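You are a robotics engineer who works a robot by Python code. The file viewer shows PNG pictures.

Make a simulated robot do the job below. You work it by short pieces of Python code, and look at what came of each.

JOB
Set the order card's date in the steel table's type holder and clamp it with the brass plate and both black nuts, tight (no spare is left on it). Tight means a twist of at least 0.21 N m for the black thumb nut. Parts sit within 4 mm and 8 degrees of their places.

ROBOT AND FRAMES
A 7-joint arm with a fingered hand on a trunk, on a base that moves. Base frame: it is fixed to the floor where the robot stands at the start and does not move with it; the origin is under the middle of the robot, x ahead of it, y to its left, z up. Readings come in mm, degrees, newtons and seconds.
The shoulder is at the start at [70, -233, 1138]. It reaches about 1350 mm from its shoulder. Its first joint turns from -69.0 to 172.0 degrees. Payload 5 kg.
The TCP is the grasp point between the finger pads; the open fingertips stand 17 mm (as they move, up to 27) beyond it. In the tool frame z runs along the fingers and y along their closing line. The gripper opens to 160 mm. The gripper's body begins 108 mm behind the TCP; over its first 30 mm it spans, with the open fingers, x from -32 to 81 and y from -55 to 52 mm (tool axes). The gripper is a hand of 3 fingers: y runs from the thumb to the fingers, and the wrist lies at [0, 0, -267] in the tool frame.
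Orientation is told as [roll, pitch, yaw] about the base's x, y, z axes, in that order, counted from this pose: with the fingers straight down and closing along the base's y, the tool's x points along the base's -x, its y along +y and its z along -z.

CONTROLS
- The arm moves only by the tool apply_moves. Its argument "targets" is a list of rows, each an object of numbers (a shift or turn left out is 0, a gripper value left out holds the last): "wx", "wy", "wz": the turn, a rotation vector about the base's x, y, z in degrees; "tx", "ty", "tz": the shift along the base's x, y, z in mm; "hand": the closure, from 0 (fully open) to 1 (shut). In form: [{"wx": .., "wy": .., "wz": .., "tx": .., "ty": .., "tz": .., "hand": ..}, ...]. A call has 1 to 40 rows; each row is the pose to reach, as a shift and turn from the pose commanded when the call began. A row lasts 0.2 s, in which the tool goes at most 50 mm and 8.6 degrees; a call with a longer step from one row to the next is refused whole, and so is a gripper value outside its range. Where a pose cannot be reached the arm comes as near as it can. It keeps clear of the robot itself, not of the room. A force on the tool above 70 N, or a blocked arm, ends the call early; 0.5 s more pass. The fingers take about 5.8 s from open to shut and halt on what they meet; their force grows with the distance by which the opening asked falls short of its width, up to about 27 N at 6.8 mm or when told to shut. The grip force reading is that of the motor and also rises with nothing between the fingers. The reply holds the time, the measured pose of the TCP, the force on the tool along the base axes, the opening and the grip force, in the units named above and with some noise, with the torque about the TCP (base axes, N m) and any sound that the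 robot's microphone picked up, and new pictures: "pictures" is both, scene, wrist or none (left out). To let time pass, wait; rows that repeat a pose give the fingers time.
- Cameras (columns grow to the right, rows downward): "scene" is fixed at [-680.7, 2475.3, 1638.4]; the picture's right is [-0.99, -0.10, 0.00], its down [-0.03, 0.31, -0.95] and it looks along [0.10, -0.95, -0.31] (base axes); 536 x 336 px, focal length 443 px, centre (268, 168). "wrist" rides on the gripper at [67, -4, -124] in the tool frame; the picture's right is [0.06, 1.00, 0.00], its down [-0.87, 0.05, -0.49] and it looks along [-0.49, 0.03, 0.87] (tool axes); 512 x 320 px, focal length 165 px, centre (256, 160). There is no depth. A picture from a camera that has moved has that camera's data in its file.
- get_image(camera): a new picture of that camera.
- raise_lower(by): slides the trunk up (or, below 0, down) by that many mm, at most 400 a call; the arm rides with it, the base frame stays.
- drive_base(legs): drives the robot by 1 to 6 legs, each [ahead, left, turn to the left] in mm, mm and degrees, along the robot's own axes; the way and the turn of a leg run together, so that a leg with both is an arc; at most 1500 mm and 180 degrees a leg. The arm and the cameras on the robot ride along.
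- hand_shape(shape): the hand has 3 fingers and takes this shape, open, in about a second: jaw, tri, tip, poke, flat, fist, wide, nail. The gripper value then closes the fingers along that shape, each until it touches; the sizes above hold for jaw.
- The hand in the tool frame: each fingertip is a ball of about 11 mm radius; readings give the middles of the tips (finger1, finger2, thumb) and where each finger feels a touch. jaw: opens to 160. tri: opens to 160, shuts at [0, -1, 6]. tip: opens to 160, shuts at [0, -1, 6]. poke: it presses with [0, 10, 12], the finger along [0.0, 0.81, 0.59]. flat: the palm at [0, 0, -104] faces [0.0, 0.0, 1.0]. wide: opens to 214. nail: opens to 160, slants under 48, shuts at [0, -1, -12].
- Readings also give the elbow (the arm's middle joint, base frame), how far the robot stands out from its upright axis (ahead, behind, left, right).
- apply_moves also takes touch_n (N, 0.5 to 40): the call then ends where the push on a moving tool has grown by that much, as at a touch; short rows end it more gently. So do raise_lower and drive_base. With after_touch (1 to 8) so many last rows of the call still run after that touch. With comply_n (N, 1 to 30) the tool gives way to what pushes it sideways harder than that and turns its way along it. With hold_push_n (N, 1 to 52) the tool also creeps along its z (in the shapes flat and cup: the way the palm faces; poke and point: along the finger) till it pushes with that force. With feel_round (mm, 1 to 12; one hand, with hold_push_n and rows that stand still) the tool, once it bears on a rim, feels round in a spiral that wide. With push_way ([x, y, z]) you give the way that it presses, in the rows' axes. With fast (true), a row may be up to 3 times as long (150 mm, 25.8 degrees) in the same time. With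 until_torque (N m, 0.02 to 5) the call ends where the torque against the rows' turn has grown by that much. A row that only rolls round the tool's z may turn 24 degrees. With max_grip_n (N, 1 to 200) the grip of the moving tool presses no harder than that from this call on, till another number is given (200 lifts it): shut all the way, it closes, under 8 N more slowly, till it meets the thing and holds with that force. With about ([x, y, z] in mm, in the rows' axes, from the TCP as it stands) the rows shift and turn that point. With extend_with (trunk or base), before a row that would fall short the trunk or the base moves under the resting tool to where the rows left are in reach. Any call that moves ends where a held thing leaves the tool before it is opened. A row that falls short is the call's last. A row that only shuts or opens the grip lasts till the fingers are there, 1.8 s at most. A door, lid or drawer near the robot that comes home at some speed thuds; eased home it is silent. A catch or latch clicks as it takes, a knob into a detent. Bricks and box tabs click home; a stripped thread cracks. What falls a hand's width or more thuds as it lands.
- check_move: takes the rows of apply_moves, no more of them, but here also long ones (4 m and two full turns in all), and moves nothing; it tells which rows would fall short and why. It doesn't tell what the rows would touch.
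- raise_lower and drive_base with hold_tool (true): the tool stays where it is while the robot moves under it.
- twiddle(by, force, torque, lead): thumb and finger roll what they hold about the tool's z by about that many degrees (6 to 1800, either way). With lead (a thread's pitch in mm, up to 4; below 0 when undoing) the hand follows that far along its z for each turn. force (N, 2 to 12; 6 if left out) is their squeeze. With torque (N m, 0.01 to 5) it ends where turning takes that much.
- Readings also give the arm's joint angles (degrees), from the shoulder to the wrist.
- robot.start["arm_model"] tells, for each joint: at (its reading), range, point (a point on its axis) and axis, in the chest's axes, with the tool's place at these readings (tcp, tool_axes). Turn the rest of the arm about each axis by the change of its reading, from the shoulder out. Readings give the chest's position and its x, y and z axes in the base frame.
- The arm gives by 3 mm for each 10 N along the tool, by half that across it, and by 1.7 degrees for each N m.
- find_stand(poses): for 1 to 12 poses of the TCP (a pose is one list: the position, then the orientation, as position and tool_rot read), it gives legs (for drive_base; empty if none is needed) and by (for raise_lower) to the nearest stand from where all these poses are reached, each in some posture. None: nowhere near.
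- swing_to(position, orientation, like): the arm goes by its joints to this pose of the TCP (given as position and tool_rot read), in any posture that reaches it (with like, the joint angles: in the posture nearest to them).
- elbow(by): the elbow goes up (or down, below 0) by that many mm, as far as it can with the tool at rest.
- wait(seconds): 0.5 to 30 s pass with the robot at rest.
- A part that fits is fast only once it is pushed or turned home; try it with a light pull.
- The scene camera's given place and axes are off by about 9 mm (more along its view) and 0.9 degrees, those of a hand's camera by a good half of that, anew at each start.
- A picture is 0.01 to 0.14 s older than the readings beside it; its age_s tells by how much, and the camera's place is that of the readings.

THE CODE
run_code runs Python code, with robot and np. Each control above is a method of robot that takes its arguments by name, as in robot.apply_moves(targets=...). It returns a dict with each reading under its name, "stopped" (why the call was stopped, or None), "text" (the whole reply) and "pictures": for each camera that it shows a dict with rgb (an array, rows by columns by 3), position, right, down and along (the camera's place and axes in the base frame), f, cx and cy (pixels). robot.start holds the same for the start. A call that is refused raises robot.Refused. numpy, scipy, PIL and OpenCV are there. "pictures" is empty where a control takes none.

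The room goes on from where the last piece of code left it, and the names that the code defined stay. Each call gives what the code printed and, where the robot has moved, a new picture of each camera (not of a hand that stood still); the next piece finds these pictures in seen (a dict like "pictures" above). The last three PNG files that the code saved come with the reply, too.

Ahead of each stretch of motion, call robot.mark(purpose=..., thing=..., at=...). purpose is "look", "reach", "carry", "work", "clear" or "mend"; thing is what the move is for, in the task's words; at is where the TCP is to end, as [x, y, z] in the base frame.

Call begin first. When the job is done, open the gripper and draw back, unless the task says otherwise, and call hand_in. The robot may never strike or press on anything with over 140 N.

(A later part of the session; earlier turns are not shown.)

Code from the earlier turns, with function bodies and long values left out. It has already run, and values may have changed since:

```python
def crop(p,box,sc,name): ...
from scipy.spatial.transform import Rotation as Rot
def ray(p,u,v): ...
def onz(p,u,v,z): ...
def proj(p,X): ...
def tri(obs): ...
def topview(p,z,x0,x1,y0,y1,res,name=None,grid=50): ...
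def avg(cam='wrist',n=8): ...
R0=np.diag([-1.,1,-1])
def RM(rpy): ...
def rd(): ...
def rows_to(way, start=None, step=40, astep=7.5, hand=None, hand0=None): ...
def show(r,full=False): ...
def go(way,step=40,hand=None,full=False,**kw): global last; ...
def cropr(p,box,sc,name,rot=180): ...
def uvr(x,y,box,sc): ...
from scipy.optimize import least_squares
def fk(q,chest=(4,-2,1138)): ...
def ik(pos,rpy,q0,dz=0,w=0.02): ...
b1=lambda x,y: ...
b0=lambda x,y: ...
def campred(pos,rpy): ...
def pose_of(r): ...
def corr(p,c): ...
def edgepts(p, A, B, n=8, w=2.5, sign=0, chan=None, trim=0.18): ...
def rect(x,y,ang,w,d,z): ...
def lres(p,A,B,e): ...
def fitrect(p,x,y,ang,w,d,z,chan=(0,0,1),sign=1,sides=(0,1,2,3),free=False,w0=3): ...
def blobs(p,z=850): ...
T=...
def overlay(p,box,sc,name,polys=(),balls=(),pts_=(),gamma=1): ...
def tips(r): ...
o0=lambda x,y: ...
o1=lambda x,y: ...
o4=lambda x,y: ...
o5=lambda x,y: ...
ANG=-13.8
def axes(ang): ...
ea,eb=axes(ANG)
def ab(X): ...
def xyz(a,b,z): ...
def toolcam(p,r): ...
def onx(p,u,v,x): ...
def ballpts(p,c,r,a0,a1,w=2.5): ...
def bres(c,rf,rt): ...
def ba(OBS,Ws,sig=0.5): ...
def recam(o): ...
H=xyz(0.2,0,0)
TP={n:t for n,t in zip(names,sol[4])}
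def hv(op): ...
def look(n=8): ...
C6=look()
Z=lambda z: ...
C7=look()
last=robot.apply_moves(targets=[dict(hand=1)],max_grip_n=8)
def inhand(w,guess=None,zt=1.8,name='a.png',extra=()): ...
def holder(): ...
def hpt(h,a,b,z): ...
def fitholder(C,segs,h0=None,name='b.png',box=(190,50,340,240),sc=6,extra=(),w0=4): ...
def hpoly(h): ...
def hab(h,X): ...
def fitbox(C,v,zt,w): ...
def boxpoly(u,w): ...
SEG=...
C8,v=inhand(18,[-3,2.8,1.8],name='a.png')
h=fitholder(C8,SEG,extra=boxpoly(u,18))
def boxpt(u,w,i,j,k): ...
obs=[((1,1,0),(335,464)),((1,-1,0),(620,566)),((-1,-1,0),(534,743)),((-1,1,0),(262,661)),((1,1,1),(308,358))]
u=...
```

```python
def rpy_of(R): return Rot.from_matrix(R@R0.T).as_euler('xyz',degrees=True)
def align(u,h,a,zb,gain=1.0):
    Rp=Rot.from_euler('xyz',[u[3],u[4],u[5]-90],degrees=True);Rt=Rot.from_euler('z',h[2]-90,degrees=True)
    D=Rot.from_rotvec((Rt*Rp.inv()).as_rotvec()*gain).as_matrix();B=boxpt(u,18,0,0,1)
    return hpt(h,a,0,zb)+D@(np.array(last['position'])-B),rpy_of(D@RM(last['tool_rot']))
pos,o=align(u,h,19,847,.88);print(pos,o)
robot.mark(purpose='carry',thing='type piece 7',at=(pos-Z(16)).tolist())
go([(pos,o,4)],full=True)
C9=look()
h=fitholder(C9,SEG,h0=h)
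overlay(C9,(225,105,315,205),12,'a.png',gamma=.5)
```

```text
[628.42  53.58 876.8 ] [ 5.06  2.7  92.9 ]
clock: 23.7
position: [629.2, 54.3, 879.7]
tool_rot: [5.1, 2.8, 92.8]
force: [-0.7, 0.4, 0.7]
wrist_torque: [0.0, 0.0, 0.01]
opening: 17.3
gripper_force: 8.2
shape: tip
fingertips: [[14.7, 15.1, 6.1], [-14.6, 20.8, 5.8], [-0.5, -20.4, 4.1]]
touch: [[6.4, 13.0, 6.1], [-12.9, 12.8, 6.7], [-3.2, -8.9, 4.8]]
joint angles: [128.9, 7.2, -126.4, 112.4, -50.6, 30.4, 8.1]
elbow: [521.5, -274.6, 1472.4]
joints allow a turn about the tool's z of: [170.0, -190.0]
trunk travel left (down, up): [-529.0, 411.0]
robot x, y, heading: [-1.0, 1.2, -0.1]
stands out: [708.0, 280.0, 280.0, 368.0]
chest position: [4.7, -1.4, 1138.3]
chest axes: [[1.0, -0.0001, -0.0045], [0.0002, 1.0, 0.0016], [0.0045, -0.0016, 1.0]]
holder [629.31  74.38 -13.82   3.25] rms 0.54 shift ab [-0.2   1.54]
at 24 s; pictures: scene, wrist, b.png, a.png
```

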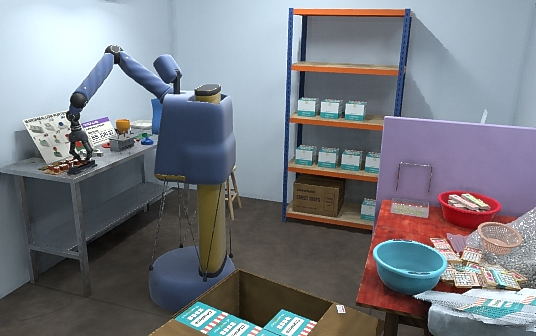

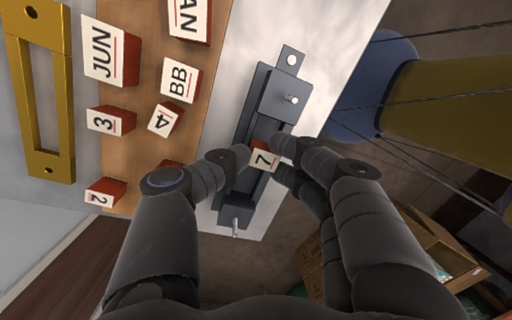

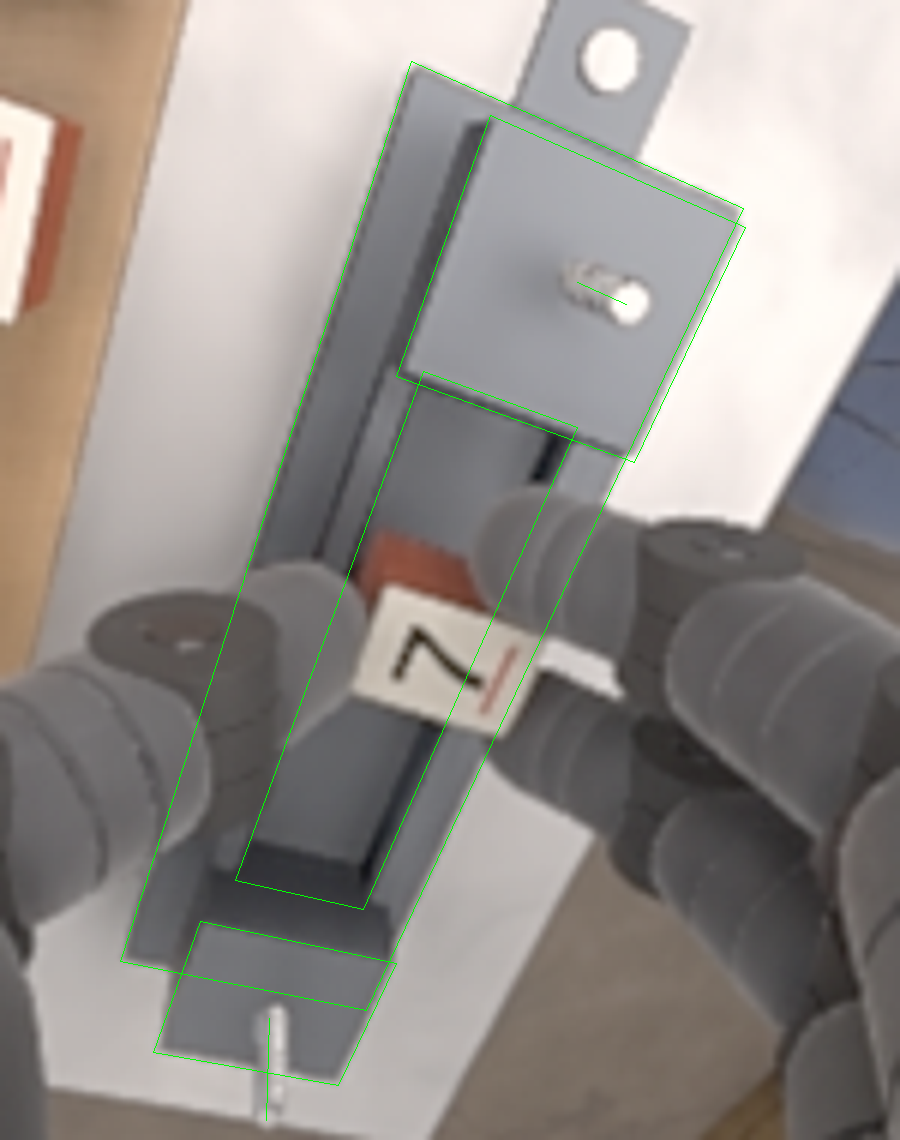

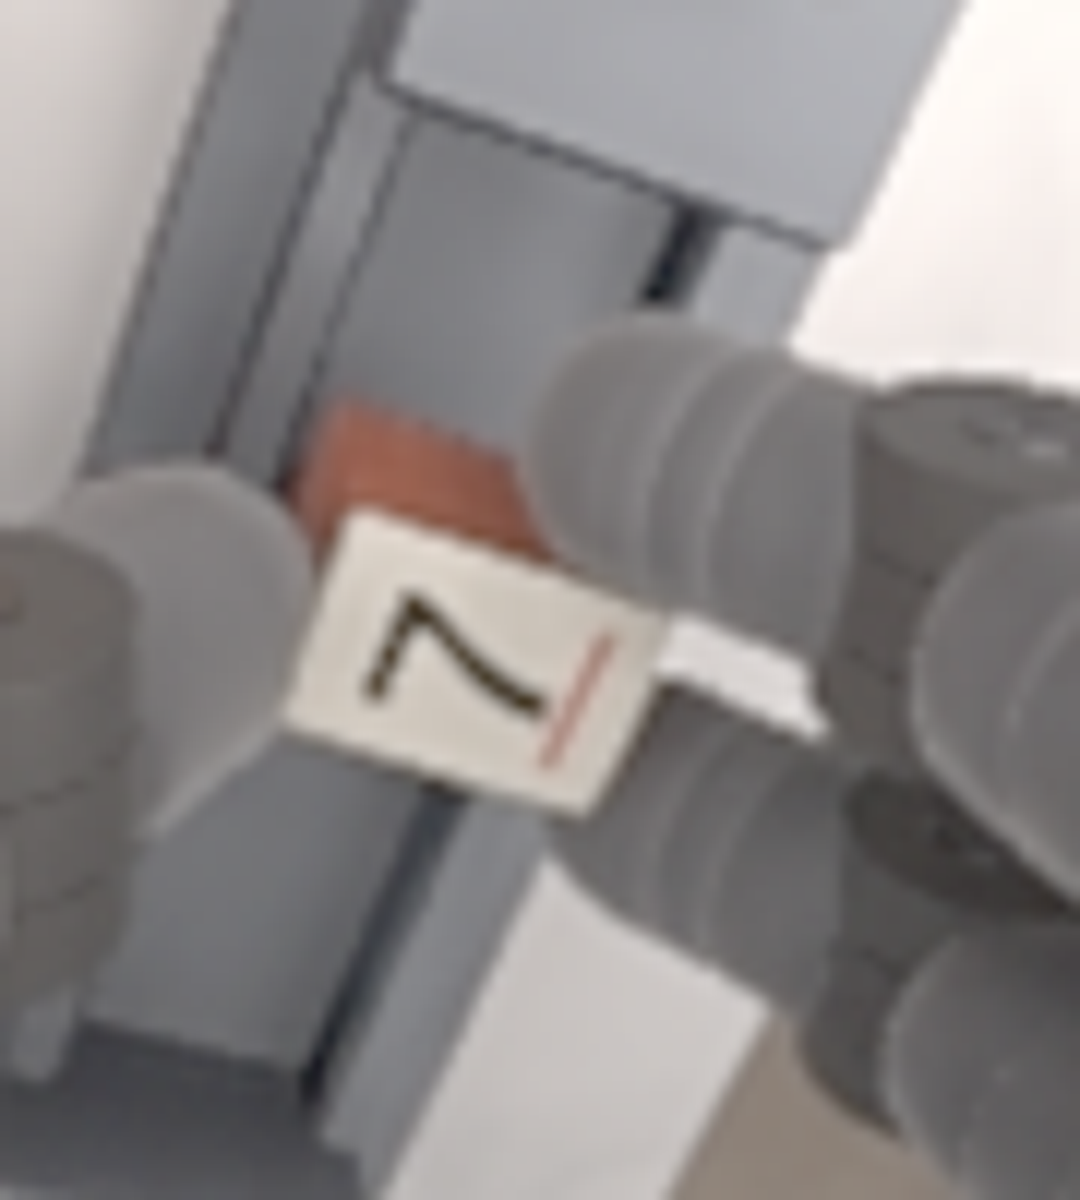

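```python
def cornerfit(C,obs,org,sc,w,zt,u0,sz=1):
    r=least_squares(lambda u:np.r_[np.concatenate([proj(C,boxpt(u,w,*k))-[org[0]+x/sc,org[1]+y/sc] for k,(x,y) in obs])/.3,(u[2]-zt)/sz,u[3:5]/8],u0)
    print(r.x,r.fun.std().round(2),'top',hab(h,r.x[:3]),'bottom',hab(h,boxpt(r.x,w,0,0,1)));return r.x
obs=[((1,1,0),(357,505)),((1,-1,0),(676,617)),((-1,-1,0),(584,815)),((-1,1,0),(283,721)),((1,1,1),(343,393))]
u=cornerfit(C9,obs,(225,105),12,18,877.8,np.r_[628,55,878,0,0,-14])
for x,y,z in [(415,125,844),(310,400,844),(720,232,844),(690,300,844),(320,1135,844),(55,1075,844),(390,83,858),(848,246,858)]:
    print(hab(h,onz(C9,225+x/12,105+y/12,z+h[3])))
```

```text
[624.92  55.94 877.52  -2.18   0.18 -14.35] 0.91 top [ 18.96   0.14 874.28] bottom [ 18.87  -0.85 848.29]
[ 50.52  13.61 844.  ]
[ 25.58  13.86 844.  ]
[ 50.72 -14.15 844.  ]
[ 44.48 -14.17 844.  ]
[-50.65 -14.29 844.  ]
[-50.7   14.37 844.  ]
[ 54.99  18.98 858.  ]
[ 55.25 -19.38 858.  ]
at 24 s; pictures: none, as the robot has not moved
```

```python
p=np.array(last['position']);o=last['tool_rot']
go([(p+eb*.4-Z(4),o,2),(p+eb*.2-Z(20),o,2)],touch_n=3,full=True)
C9=look()
h=fitholder(C9,SEG,h0=h)
overlay(C9,(225,105,315,205),12,'a.png',gamma=.5)
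```

```text
clock: 26.1
position: [629.5, 55.4, 866.3]
tool_rot: [5.1, 2.8, 92.7]
force: [-1.4, 0.7, 0.0]
wrist_torque: [-0.02, 0.01, 0.0]
opening: 17.3
gripper_force: 7.8
shape: tip
fingertips: [[14.7, 15.1, 6.1], [-14.6, 20.8, 5.8], [-0.8, -18.8, 4.6]]
touch: [[5.9, 14.0, 5.6], [-12.7, 13.4, 6.0], [-2.7, -10.0, 5.1]]
joint angles: [127.8, 7.0, -126.5, 112.3, -50.6, 29.3, 8.2]
elbow: [526.8, -273.3, 1464.0]
joints allow a turn about the tool's z of: [170.0, -190.0]
trunk travel left (down, up): [-529.0, 411.0]
robot x, y, heading: [-1.0, 1.2, -0.1]
stands out: [709.0, 280.0, 280.0, 366.0]
chest position: [4.6, -1.5, 1138.3]
chest axes: [[1.0, 0.0, -0.0044], [0.0, 1.0, 0.0018], [0.0044, -0.0018, 1.0]]
stopped in row 10: the force on the tool changed by as much as was asked; the commanded pose now lies on the row's line, as far along as the tool got
holder [628.46  74.86 -13.89   1.67] rms 0.62 shift ab [-0.47  0.6 ]
at 26 s; pictures: scene, wrist, b.png, a.png
```

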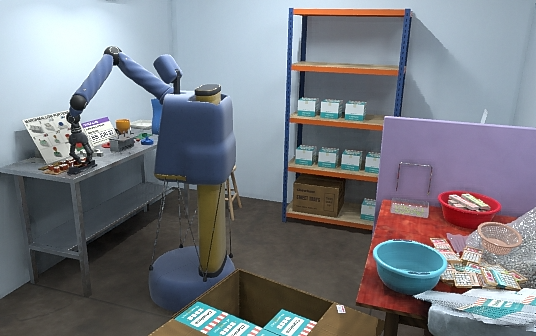

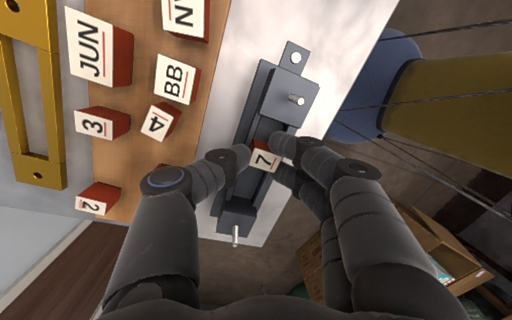

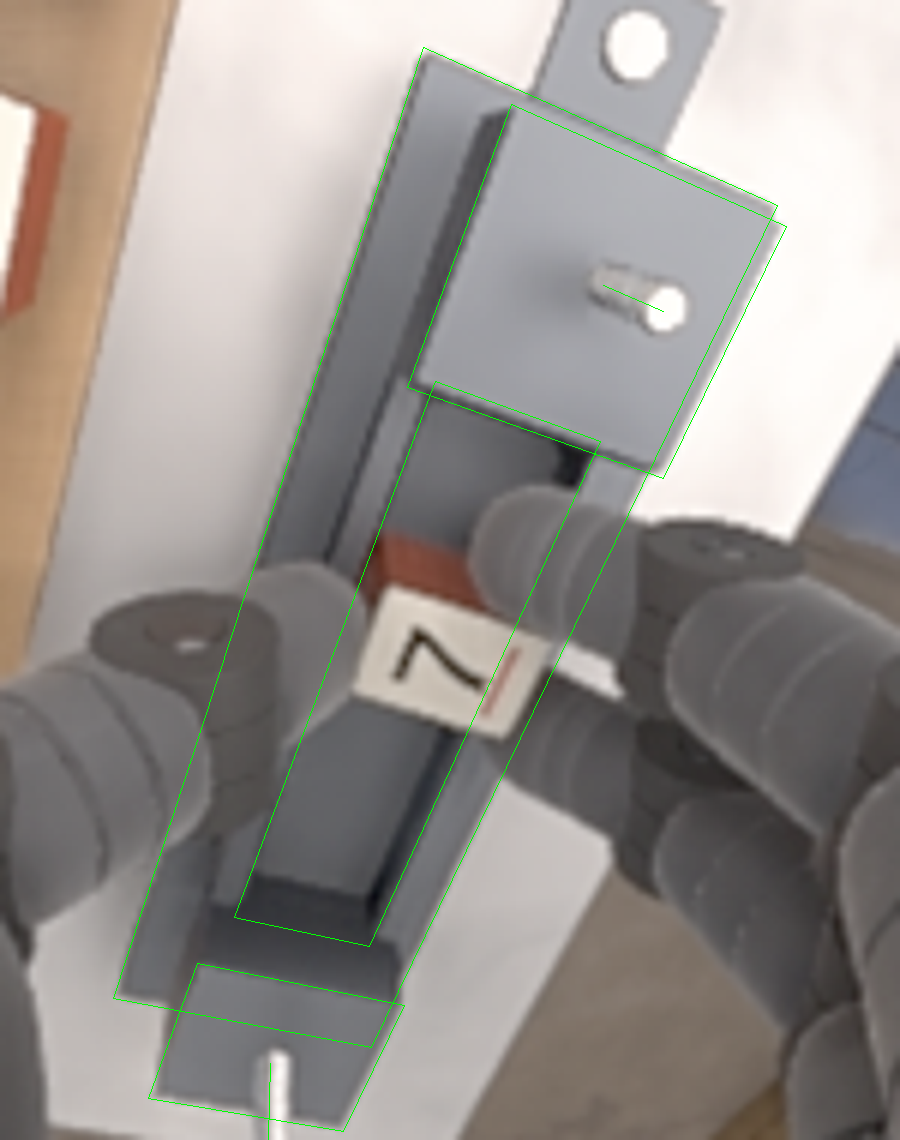

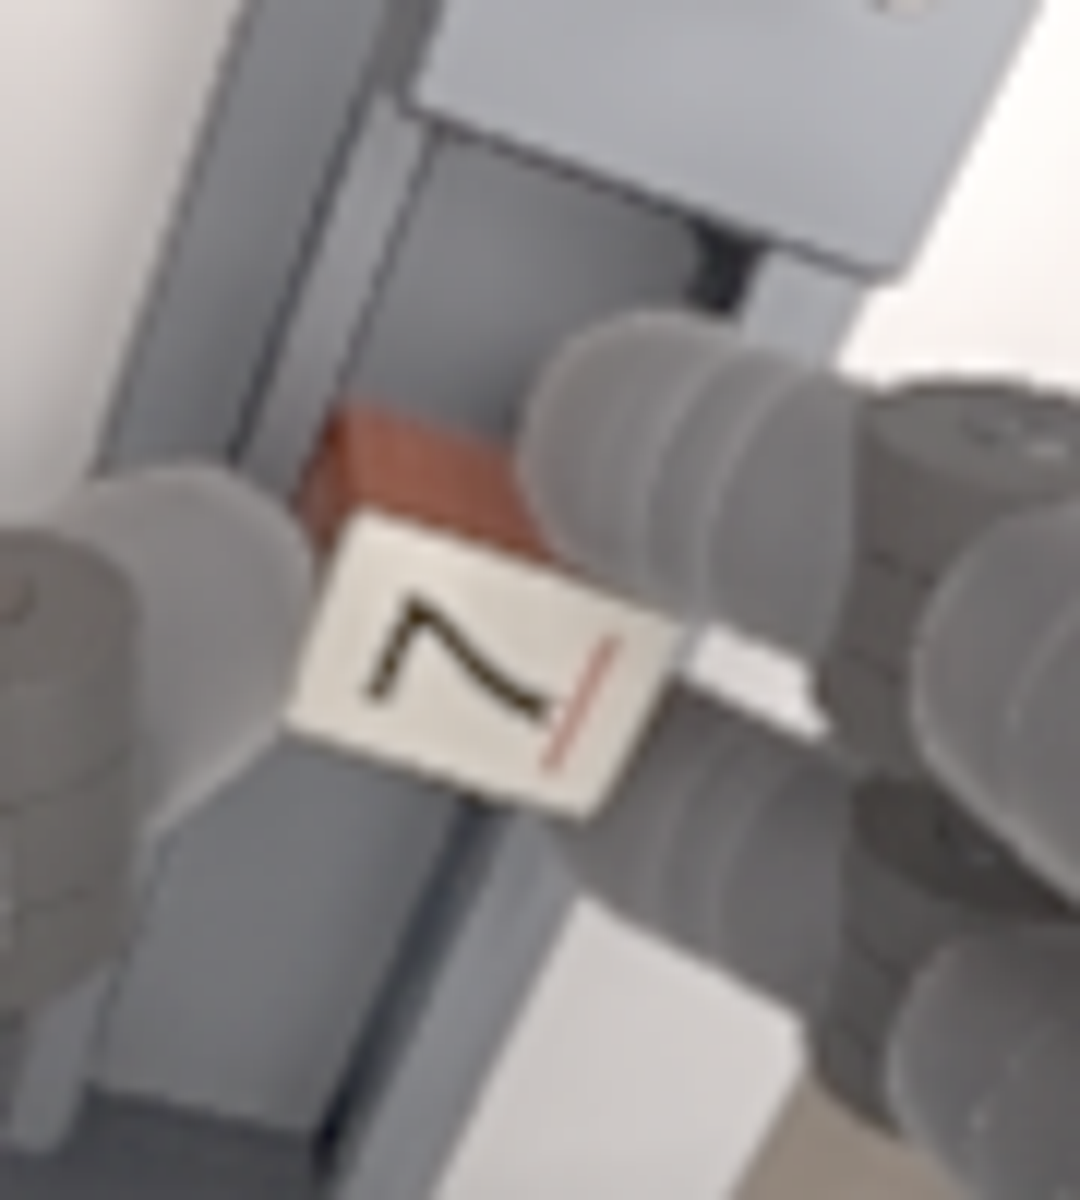

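```python
robot.mark(purpose='clear',thing='type piece 7',at=(np.array(last['position'])+Z(35)).tolist())
last=robot.apply_moves(targets=[dict(tz=-1.5),dict(tz=-1.5,hand=hv(30))]);show(last)
p=np.array(last['position']);o=last['tool_rot']
t=TP['2'];O2=[0,0,t[2]+90-15.6];c2=np.array([t[0],t[1],0]);g2=c2-RM(O2)@[3,1.5,0]
robot.mark(purpose='reach',thing='type piece 2',at=(g2+Z(854)).tolist())
go([(p+Z(16),o,8),(p+Z(40),[2,1,88],12),(g2+Z(900),O2,35),(g2+Z(882),O2,9)])
C=look()
v,E,e=fitrect(C,*t[:3],18,26,853,free=True,w0=4);print(v,e)
overlay(C,(170,60,440,240),5,'a.png',polys=[rect(*v,853)],gamma=.7)
```

```text
{'stopped': None, 'clock': 27.3, 'position': [630.4, 54.7, 866.3], 'tool_rot': [5.1, 2.8, 92.7], 'force': [0.0, -1.4, 0.4], 'wrist_torque': [-0.01, 0.0, 0.03], 'opening': 29.9, 'gripper_force': 0.0, 'fingertips': [[14.9, 24.4, 6.8], [-15.1, 26.4, 5.5], [0.4, -26.0, 4.9]], 'joint angles': [127.7, 7.0, -126.6, 112.3, -50.6, 29.2, 8.2]}
{'stopped': None, 'clock': 30.2, 'position': [744.0, -66.8, 883.2], 'tool_rot': [0.2, 0.3, 67.0], 'force': [-0.4, -0.1, 0.9], 'wrist_torque': [0.05, -0.01, 0.03], 'opening': 29.4, 'gripper_force': 0.0, 'fingertips': [[14.9, 24.4, 6.8], [-14.9, 24.7, 6.9], [0.4, -26.0, 4.9]], 'joint angles': [123.8, 20.6, -125.9, 105.9, -60.2, 24.3, 14.6]}
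[744.45 -68.4   -8.14  18.31  26.3 ] 0.12288947364521279
at 30 s; pictures: scene, wrist, a.png
```

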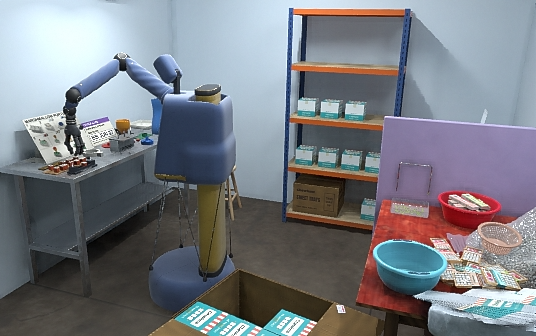

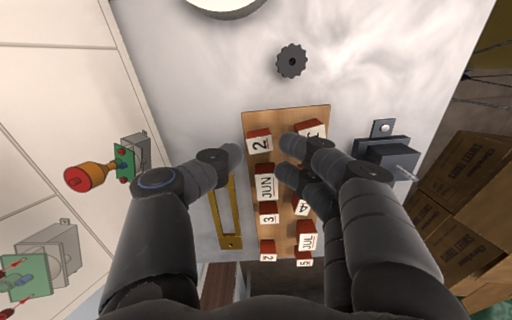

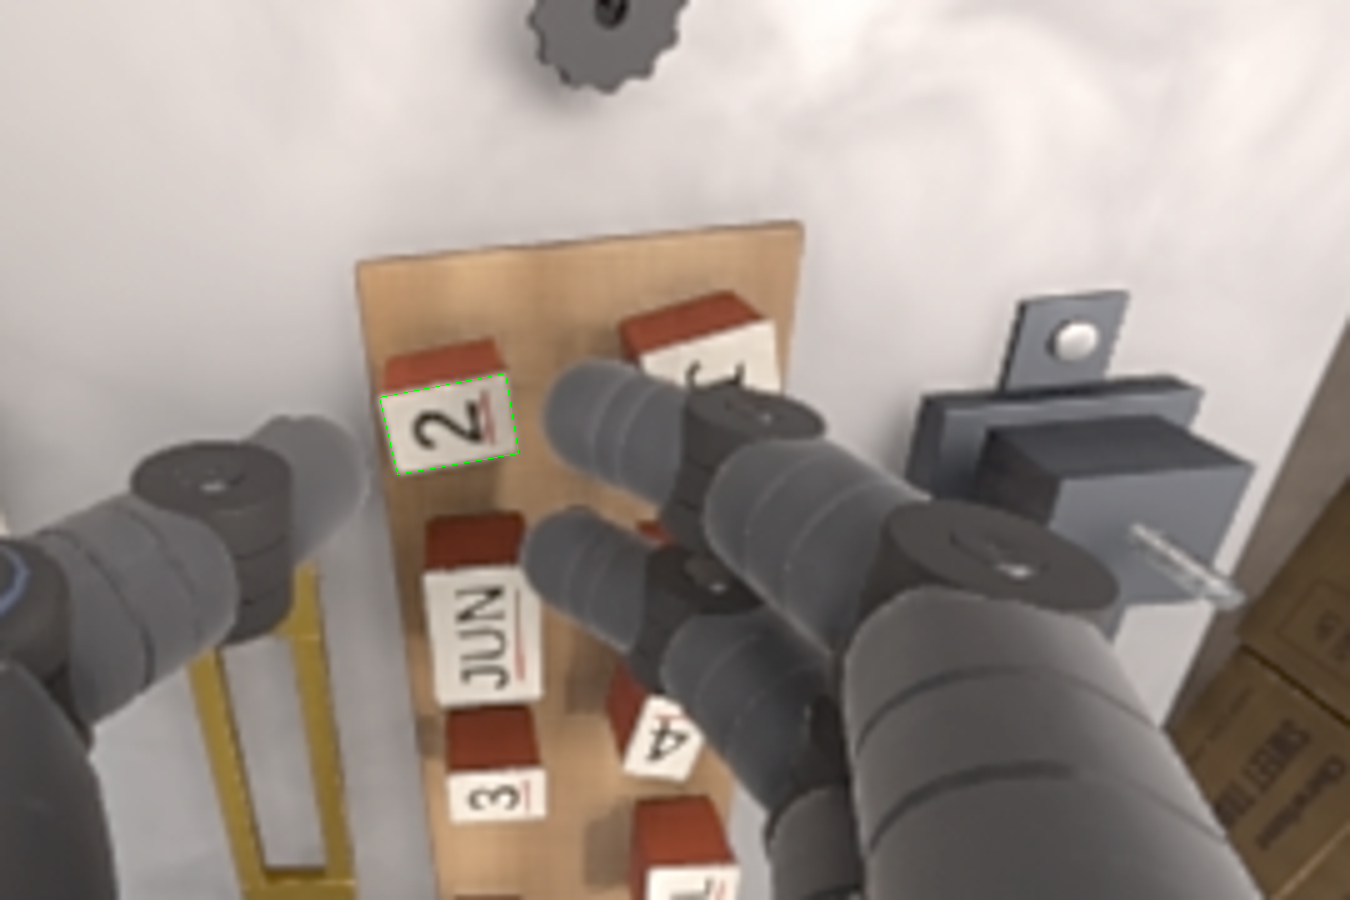

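```python
CN1=C
c2=np.array([v[0],v[1],0]);O2=[0,0,-7.9+90-15.6];G=lambda y0,z:c2-RM(O2)@[3,y0,0]+Z(z)
robot.mark(purpose='reach',thing='type piece 2',at=G(5.3,855.3).tolist())
go([(G(2,865),O2,6),(G(5.3,859),O2,3),(G(5.3,855.3),O2,2)],touch_n=4,full=True)
if last['position'][2]<857:
    last=robot.apply_moves(targets=[dict(hand=1)],max_grip_n=7);show(last,True)
C=look()
overlay(C,(200,90,340,210),9,'a.png',gamma=.6)
```

```text
clock: 32.5
position: [749.9, -68.1, 854.7]
tool_rot: [-0.1, 0.2, 67.1]
force: [0.1, -0.2, 1.5]
wrist_torque: [0.03, 0.02, 0.02]
opening: 29.5
gripper_force: 0.2
shape: tip
fingertips: [[14.8, 24.2, 6.4], [-14.9, 24.7, 6.9], [0.4, -26.0, 4.9]]
touch: [[17.6, 43.5, 1.1], -, -]
joint angles: [121.5, 20.4, -126.4, 105.3, -59.3, 21.9, 14.4]
elbow: [541.1, -398.2, 1402.6]
joints allow a turn about the tool's z of: [160.0, -190.0]
trunk travel left (down, up): [-529.0, 411.0]
robot x, y, heading: [-1.0, 1.2, -0.1]
stands out: [829.0, 280.0, 280.0, 496.0]
chest position: [5.3, -4.1, 1137.5]
chest axes: [[1.0, 0.0, -0.0048], [0.0, 1.0, 0.0027], [0.0048, -0.0027, 1.0]]
clock: 34.2
position: [749.8, -68.2, 854.3]
tool_rot: [-0.2, 0.1, 67.1]
force: [0.4, 0.2, -0.4]
mean force: [0.19, 0.09, 0.23]
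wrist_torque: [-0.02, -0.02, -0.04]
opening: 13.7
gripper_force: 5.3
shape: tip
fingertips: [[14.8, 21.7, 5.9], [-15.0, 7.4, 5.0], [-0.1, -20.6, 3.9]]
touch: [[12.6, 14.3, 6.4], [-5.6, 3.0, 5.9], [3.9, -10.3, 5.1]]
joint angles: [121.5, 20.5, -126.4, 105.4, -59.3, 21.7, 14.4]
elbow: [541.1, -398.2, 1402.6]
joints allow a turn about the tool's z of: [160.0, -190.0]
trunk travel left (down, up): [-529.0, 411.0]
robot x, y, heading: [-1.0, 1.2, -0.1]
stands out: [825.0, 280.0, 280.0, 496.0]
chest position: [5.3, -4.2, 1137.5]
chest axes: [[1.0, 0.0, -0.0048], [0.0, 1.0, 0.0028], [0.0048, -0.0028, 1.0]]
at 34 s; pictures: scene, wrist, a.png
```

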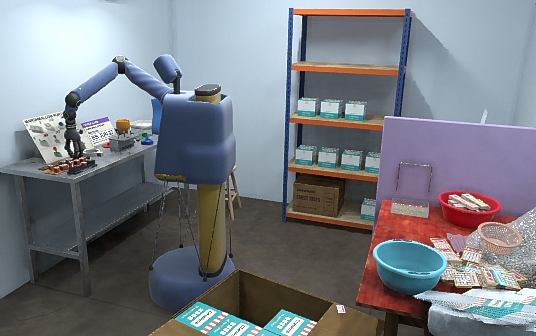

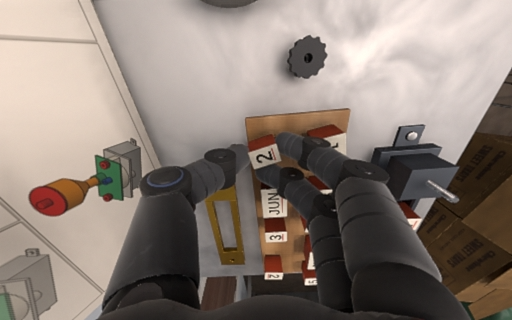

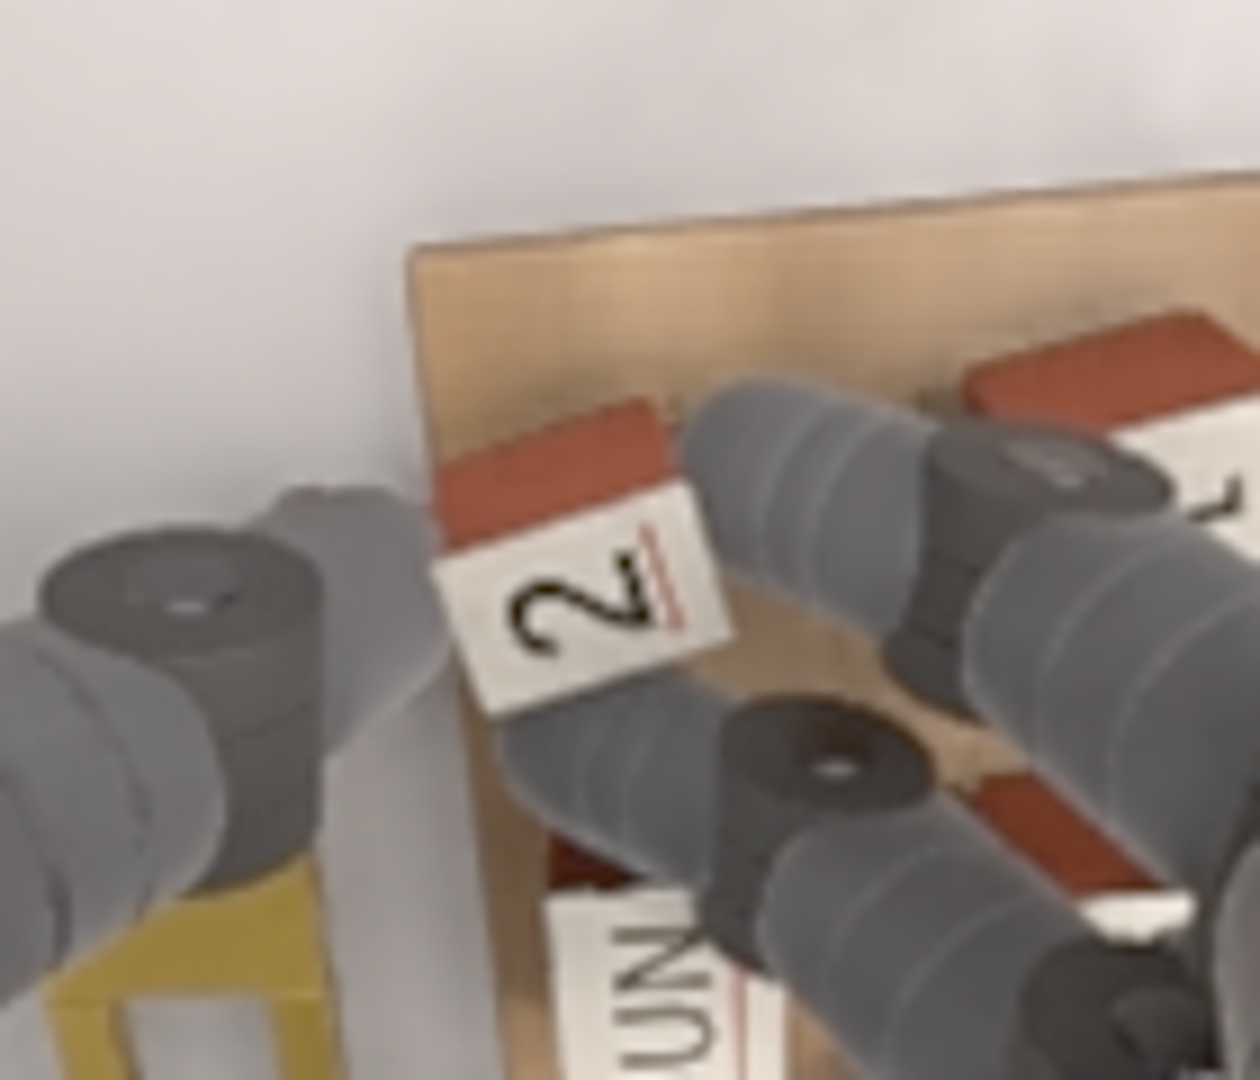

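```python
CN2=C
C,v=inhand(18,[3,2.5,1.2],name='b.png')
p=np.array(last['position']);o=last['tool_rot'];dy=v[2]+90-o[2];off=RM(o).T@(np.array([v[0],v[1],p[2]])-p)
O1=[0,0,90+ANG-dy];tg=lambda a,z:xyz(a,1,z)-RM(O1)@off
robot.mark(purpose='carry',thing='type piece 2',at=tg(-9,862).tolist())
go([(p+Z(14),o,7),(p+Z(46),o,14),(xyz(80,105,910),[0,0,64],25),(tg(-5,905)+eb*10,O1,35),(tg(-9,882),O1,10)],full=True)
C9=look()
SEG2=[((95,-28,830),(95,-13,830)),((95,13,830),(95,28,830)),((90,30,830),(45,30,830)),((90,-30,830),(55,-30,830)),((-90,-17,858),(-90,17,858))]
h=fitholder(C9,SEG2,box=(170,30,340,240),sc=5)
overlay(C9,(225,105,315,205),12,'a.png',gamma=.5)
```

```text
top fit [746.69 -67.95   0.43  18.21  26.18] 0.15 ab [110.02 149.48 853.1 ] tool [0.98 2.97 1.19] dyaw 23.327041036571117
clock: 37.7
position: [634.7, 82.6, 882.5]
tool_rot: [0.1, 0.1, 52.4]
force: [-1.0, -1.4, 0.4]
wrist_torque: [-0.04, -0.03, -0.02]
opening: 13.1
gripper_force: 5.1
shape: tip
fingertips: [[15.5, 20.2, 7.0], [-15.0, 7.4, 5.0], [-0.2, -20.9, 4.9]]
touch: [[12.1, 13.3, 6.1], [-5.9, 3.2, 5.0], [3.9, -10.7, 4.5]]
joint angles: [121.3, 11.1, -114.9, 112.7, -61.6, 21.4, 47.8]
elbow: [555.1, -303.7, 1416.2]
joints allow a turn about the tool's z of: [130.0, -230.0]
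trunk travel left (down, up): [-529.0, 411.0]
robot x, y, heading: [-1.0, 1.2, -0.1]
stands out: [703.0, 280.0, 280.0, 397.0]
chest position: [5.8, -2.6, 1138.0]
chest axes: [[1.0, 0.0001, -0.0045], [-0.0001, 1.0, 0.0018], [0.0045, -0.0018, 1.0]]
holder [628.44  73.33 -14.22   0.51] rms 0.35 shift ab [1.02 0.94]
at 38 s; pictures: scene, wrist, b.png, a.png
```

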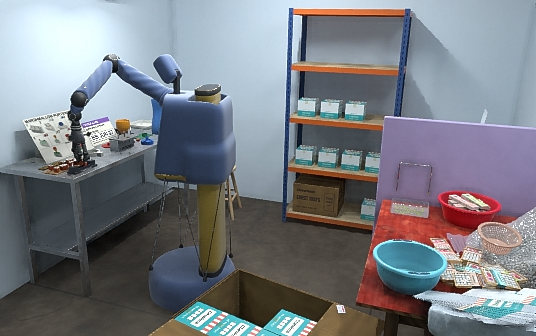

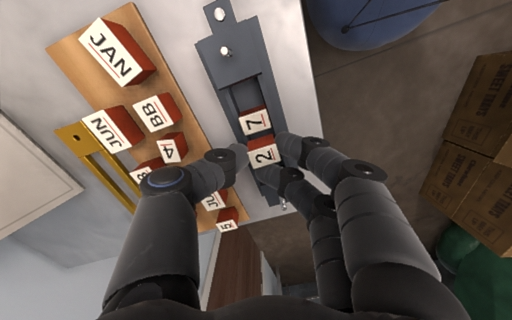

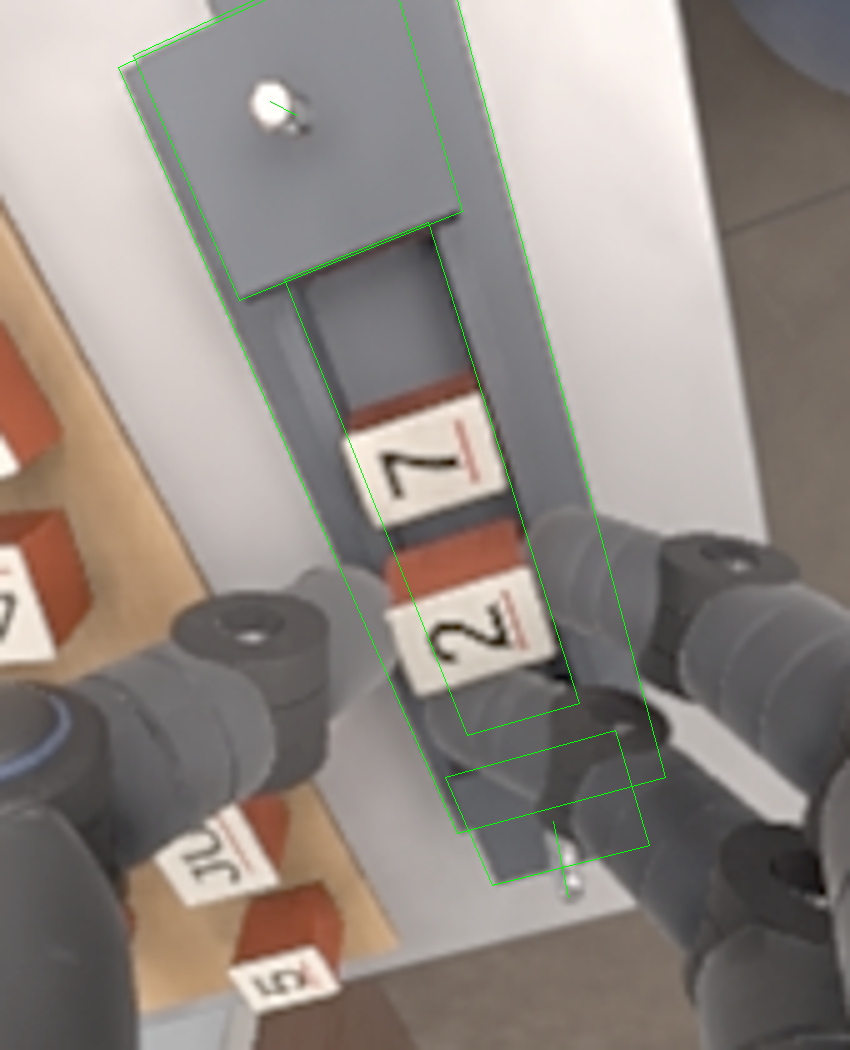

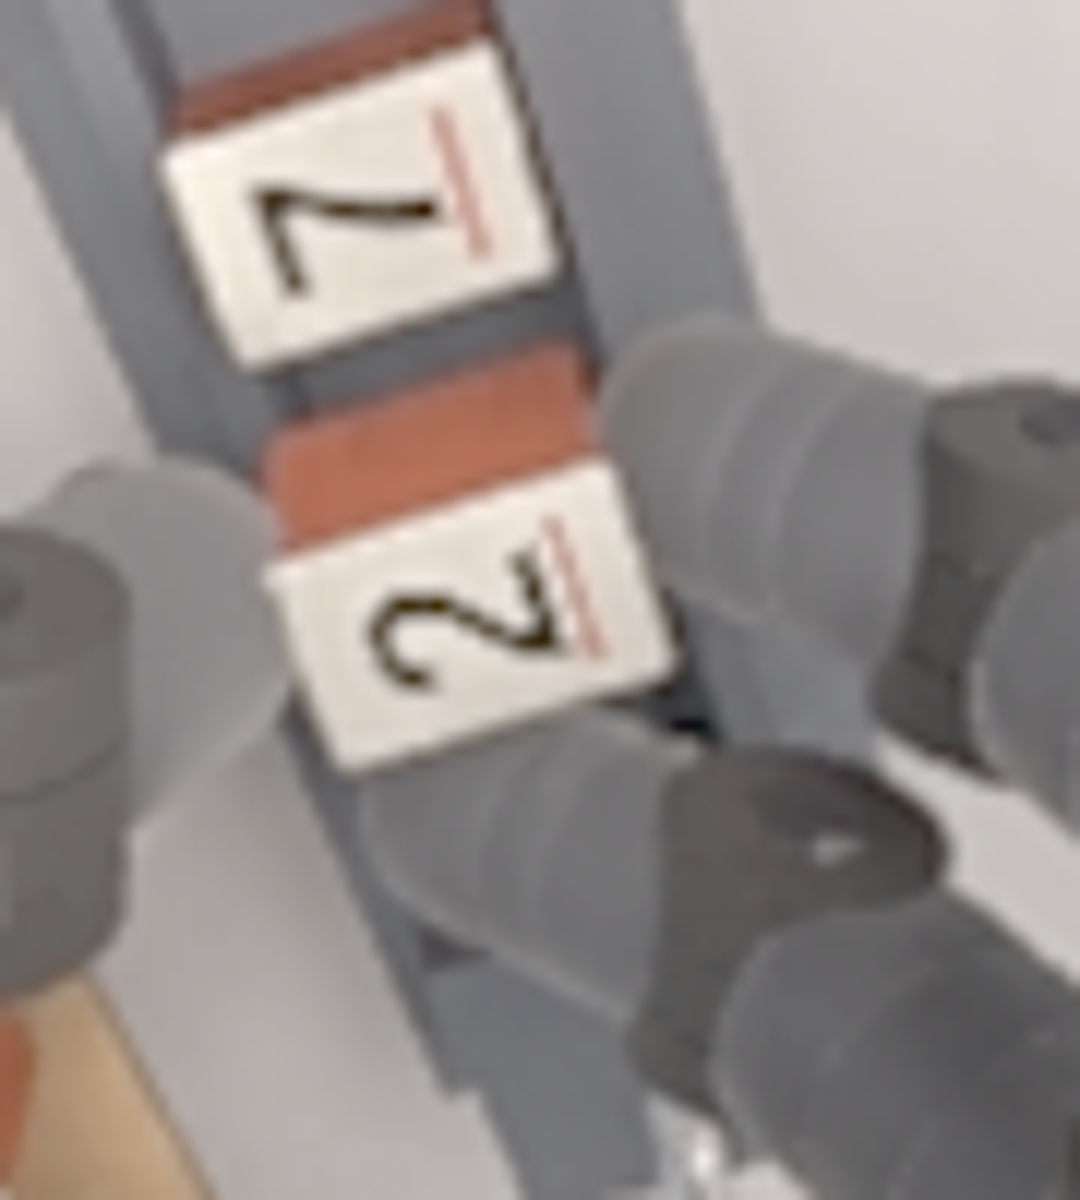

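```python
obs=[((1,1,0),(265,567)),((1,-1,0),(607,453)),((-1,-1,0),(677,667)),((-1,1,0),(348,777)),((1,1,1),(266,437)),((1,-1,1),(570,338))]
p=np.array(last['position'])
u=cornerfit(C9,obs,(225,105),12,18,p[2]-1.2,np.r_[p,0,0,-14])
g=hpt(h,18,0,858)
for z in (856,858,860):
    v,E,e=fitrect(C9,g[0],g[1],-14,18,26,z,free=True,w0=4);print(z,v,e,hab(h,[v[0],v[1],z]))
```

```text
[629.91  80.95 882.08   2.17   1.5  -14.38] 0.64 top [ -7.75  -0.44 881.57] bottom [ -8.43   0.54 855.6 ]
856 [624.35  57.77 -15.36  18.55  26.98] 0.06387132831273981 [ 16.09  -0.14 855.49]
858 [624.01  57.27 -15.35  18.31  26.62] 0.06409608328045792 [ 16.65  -0.34 857.49]
860 [623.67  56.77 -15.33  18.07  26.27] 0.0644077225874526 [ 17.22  -0.55 859.49]
at 38 s; pictures: none, as the robot has not moved
```

```python
p=np.array(last['position']);o=last['tool_rot']
go([(p-eb*.3-Z(8),o,4),(p-eb*.2-Z(18.5),o,2)],touch_n=3,full=True)
if not last['stopped']:
    p=np.array(last['position']);o=last['tool_rot']
    robot.mark(purpose='work',thing='type pieces 2 and 7',at=(p+ea*35).tolist())
    go([(p+ea*28,o,4),(p+ea*37,o,1.5)],touch_n=3,full=True)
C9=look()
overlay(C9,(190,60,340,220),7,'a.png',gamma=.5)
```

```text
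clock: 40.3
position: [633.1, 82.5, 861.6]
tool_rot: [0.0, -0.2, 52.5]
force: [-0.7, 0.1, 1.4]
wrist_torque: [0.01, 0.03, -0.02]
opening: 13.1
gripper_force: 5.8
shape: tip
fingertips: [[15.5, 20.2, 7.0], [-15.0, 7.4, 5.0], [-0.2, -20.9, 4.9]]
touch: [[12.0, 15.4, 9.8], [-7.2, 2.3, 5.8], [4.1, -11.2, 4.7]]
joint angles: [120.2, 10.8, -115.9, 113.1, -60.5, 19.5, 48.2]
elbow: [557.5, -305.4, 1407.2]
joints allow a turn about the tool's z of: [130.0, -230.0]
trunk travel left (down, up): [-528.0, 412.0]
robot x, y, heading: [-1.0, 1.2, -0.1]
stands out: [702.0, 280.0, 280.0, 396.0]
chest position: [4.4, -2.0, 1137.7]
chest axes: [[1.0, 0.0, -0.0044], [0.0, 1.0, 0.0019], [0.0044, -0.0019, 1.0]]
stopped in row 9: the force on the tool changed by as much as was asked; the commanded pose now lies on the row's line, as far along as the tool got
at 40 s; pictures: scene, wrist, a.png
```

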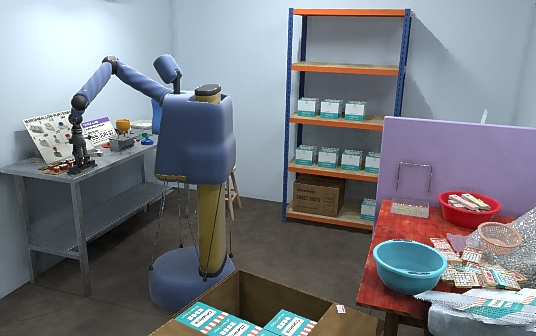

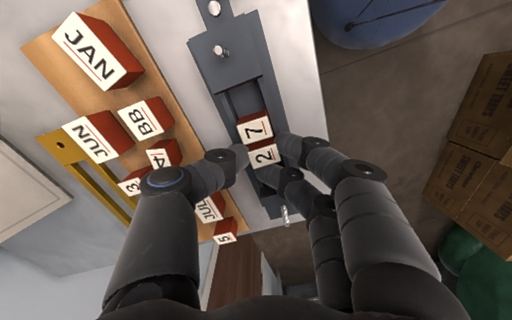

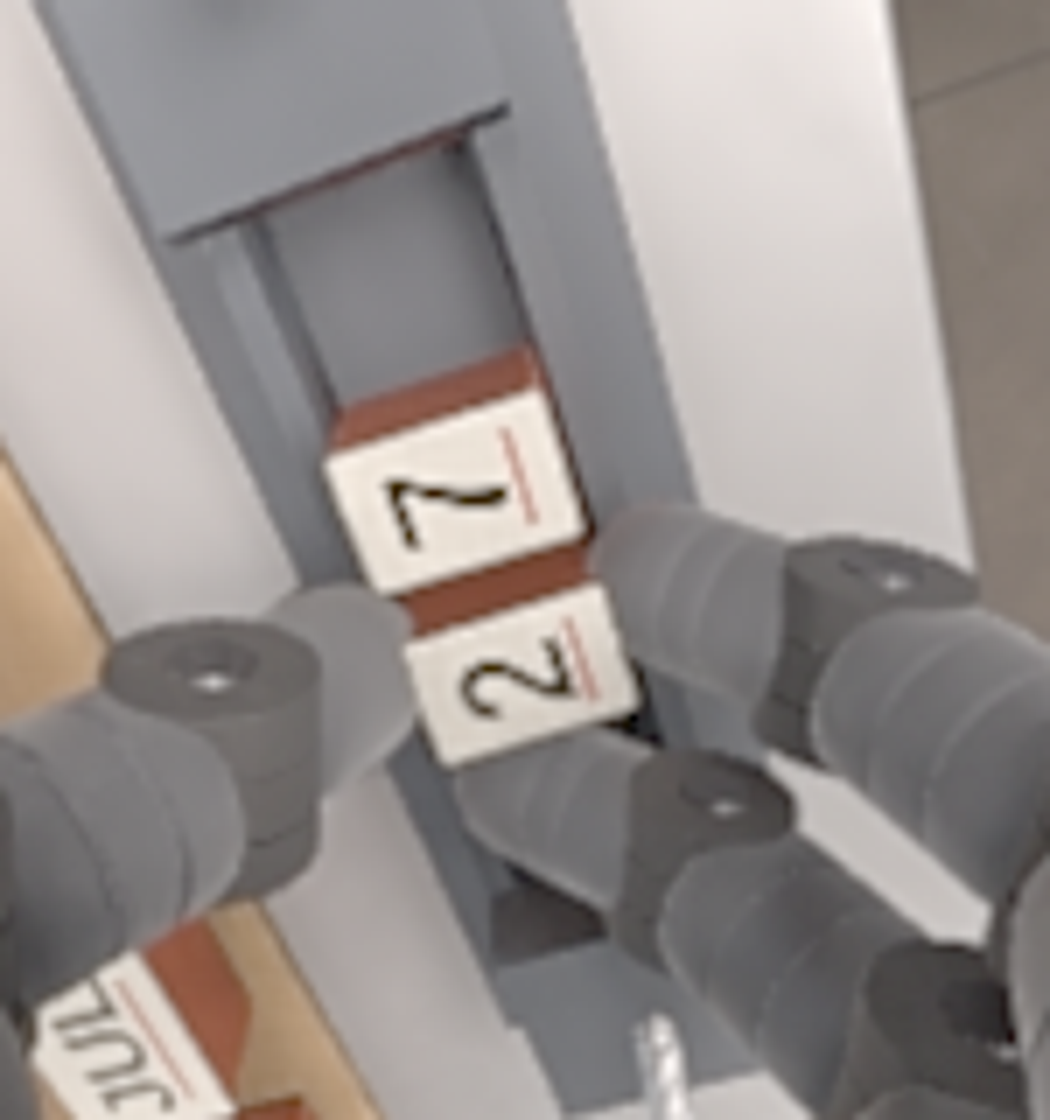

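```python
p=np.array(last['position']);o=last['tool_rot']
robot.mark(purpose='work',thing='type pieces 2 and 7',at=(p+ea*35).tolist())
go([(p+ea*1+Z(1.5),o,2),(p+ea*28+Z(1.7)+eb*.3,o,4),(p+ea*37+Z(1.7)+eb*.3,o,1.5)],touch_n=3,full=True)
C9=look()
overlay(C9,(190,60,340,220),7,'a.png',gamma=.5)
```

```text
clock: 43.7
position: [626.6, 49.2, 864.1]
tool_rot: [-0.1, -0.3, 52.5]
force: [-0.6, 1.3, -1.1]
wrist_torque: [0.04, 0.02, 0.0]
opening: 13.2
gripper_force: 7.0
shape: tip
fingertips: [[15.6, 21.0, 5.8], [-15.0, 7.4, 5.0], [-0.2, -20.9, 4.9]]
touch: [[11.5, 14.6, 5.7], [-7.0, 2.6, 6.0], [4.3, -10.6, 5.2]]
joint angles: [120.6, 14.1, -116.3, 116.3, -60.9, 18.4, 47.6]
elbow: [554.2, -337.2, 1407.5]
joints allow a turn about the tool's z of: [130.0, -230.0]
trunk travel left (down, up): [-528.0, 412.0]
robot x, y, heading: [-1.0, 1.2, -0.1]
stands out: [695.0, 280.0, 280.0, 428.0]
chest position: [4.5, -2.2, 1137.7]
chest axes: [[1.0, 0.0, -0.0045], [0.0, 1.0, 0.002], [0.0045, -0.002, 1.0]]
stopped in row 14: the force on the tool changed by as much as was asked; the commanded pose now lies on the row's line, as far along as the tool got
at 44 s; pictures: scene, wrist, a.png
```

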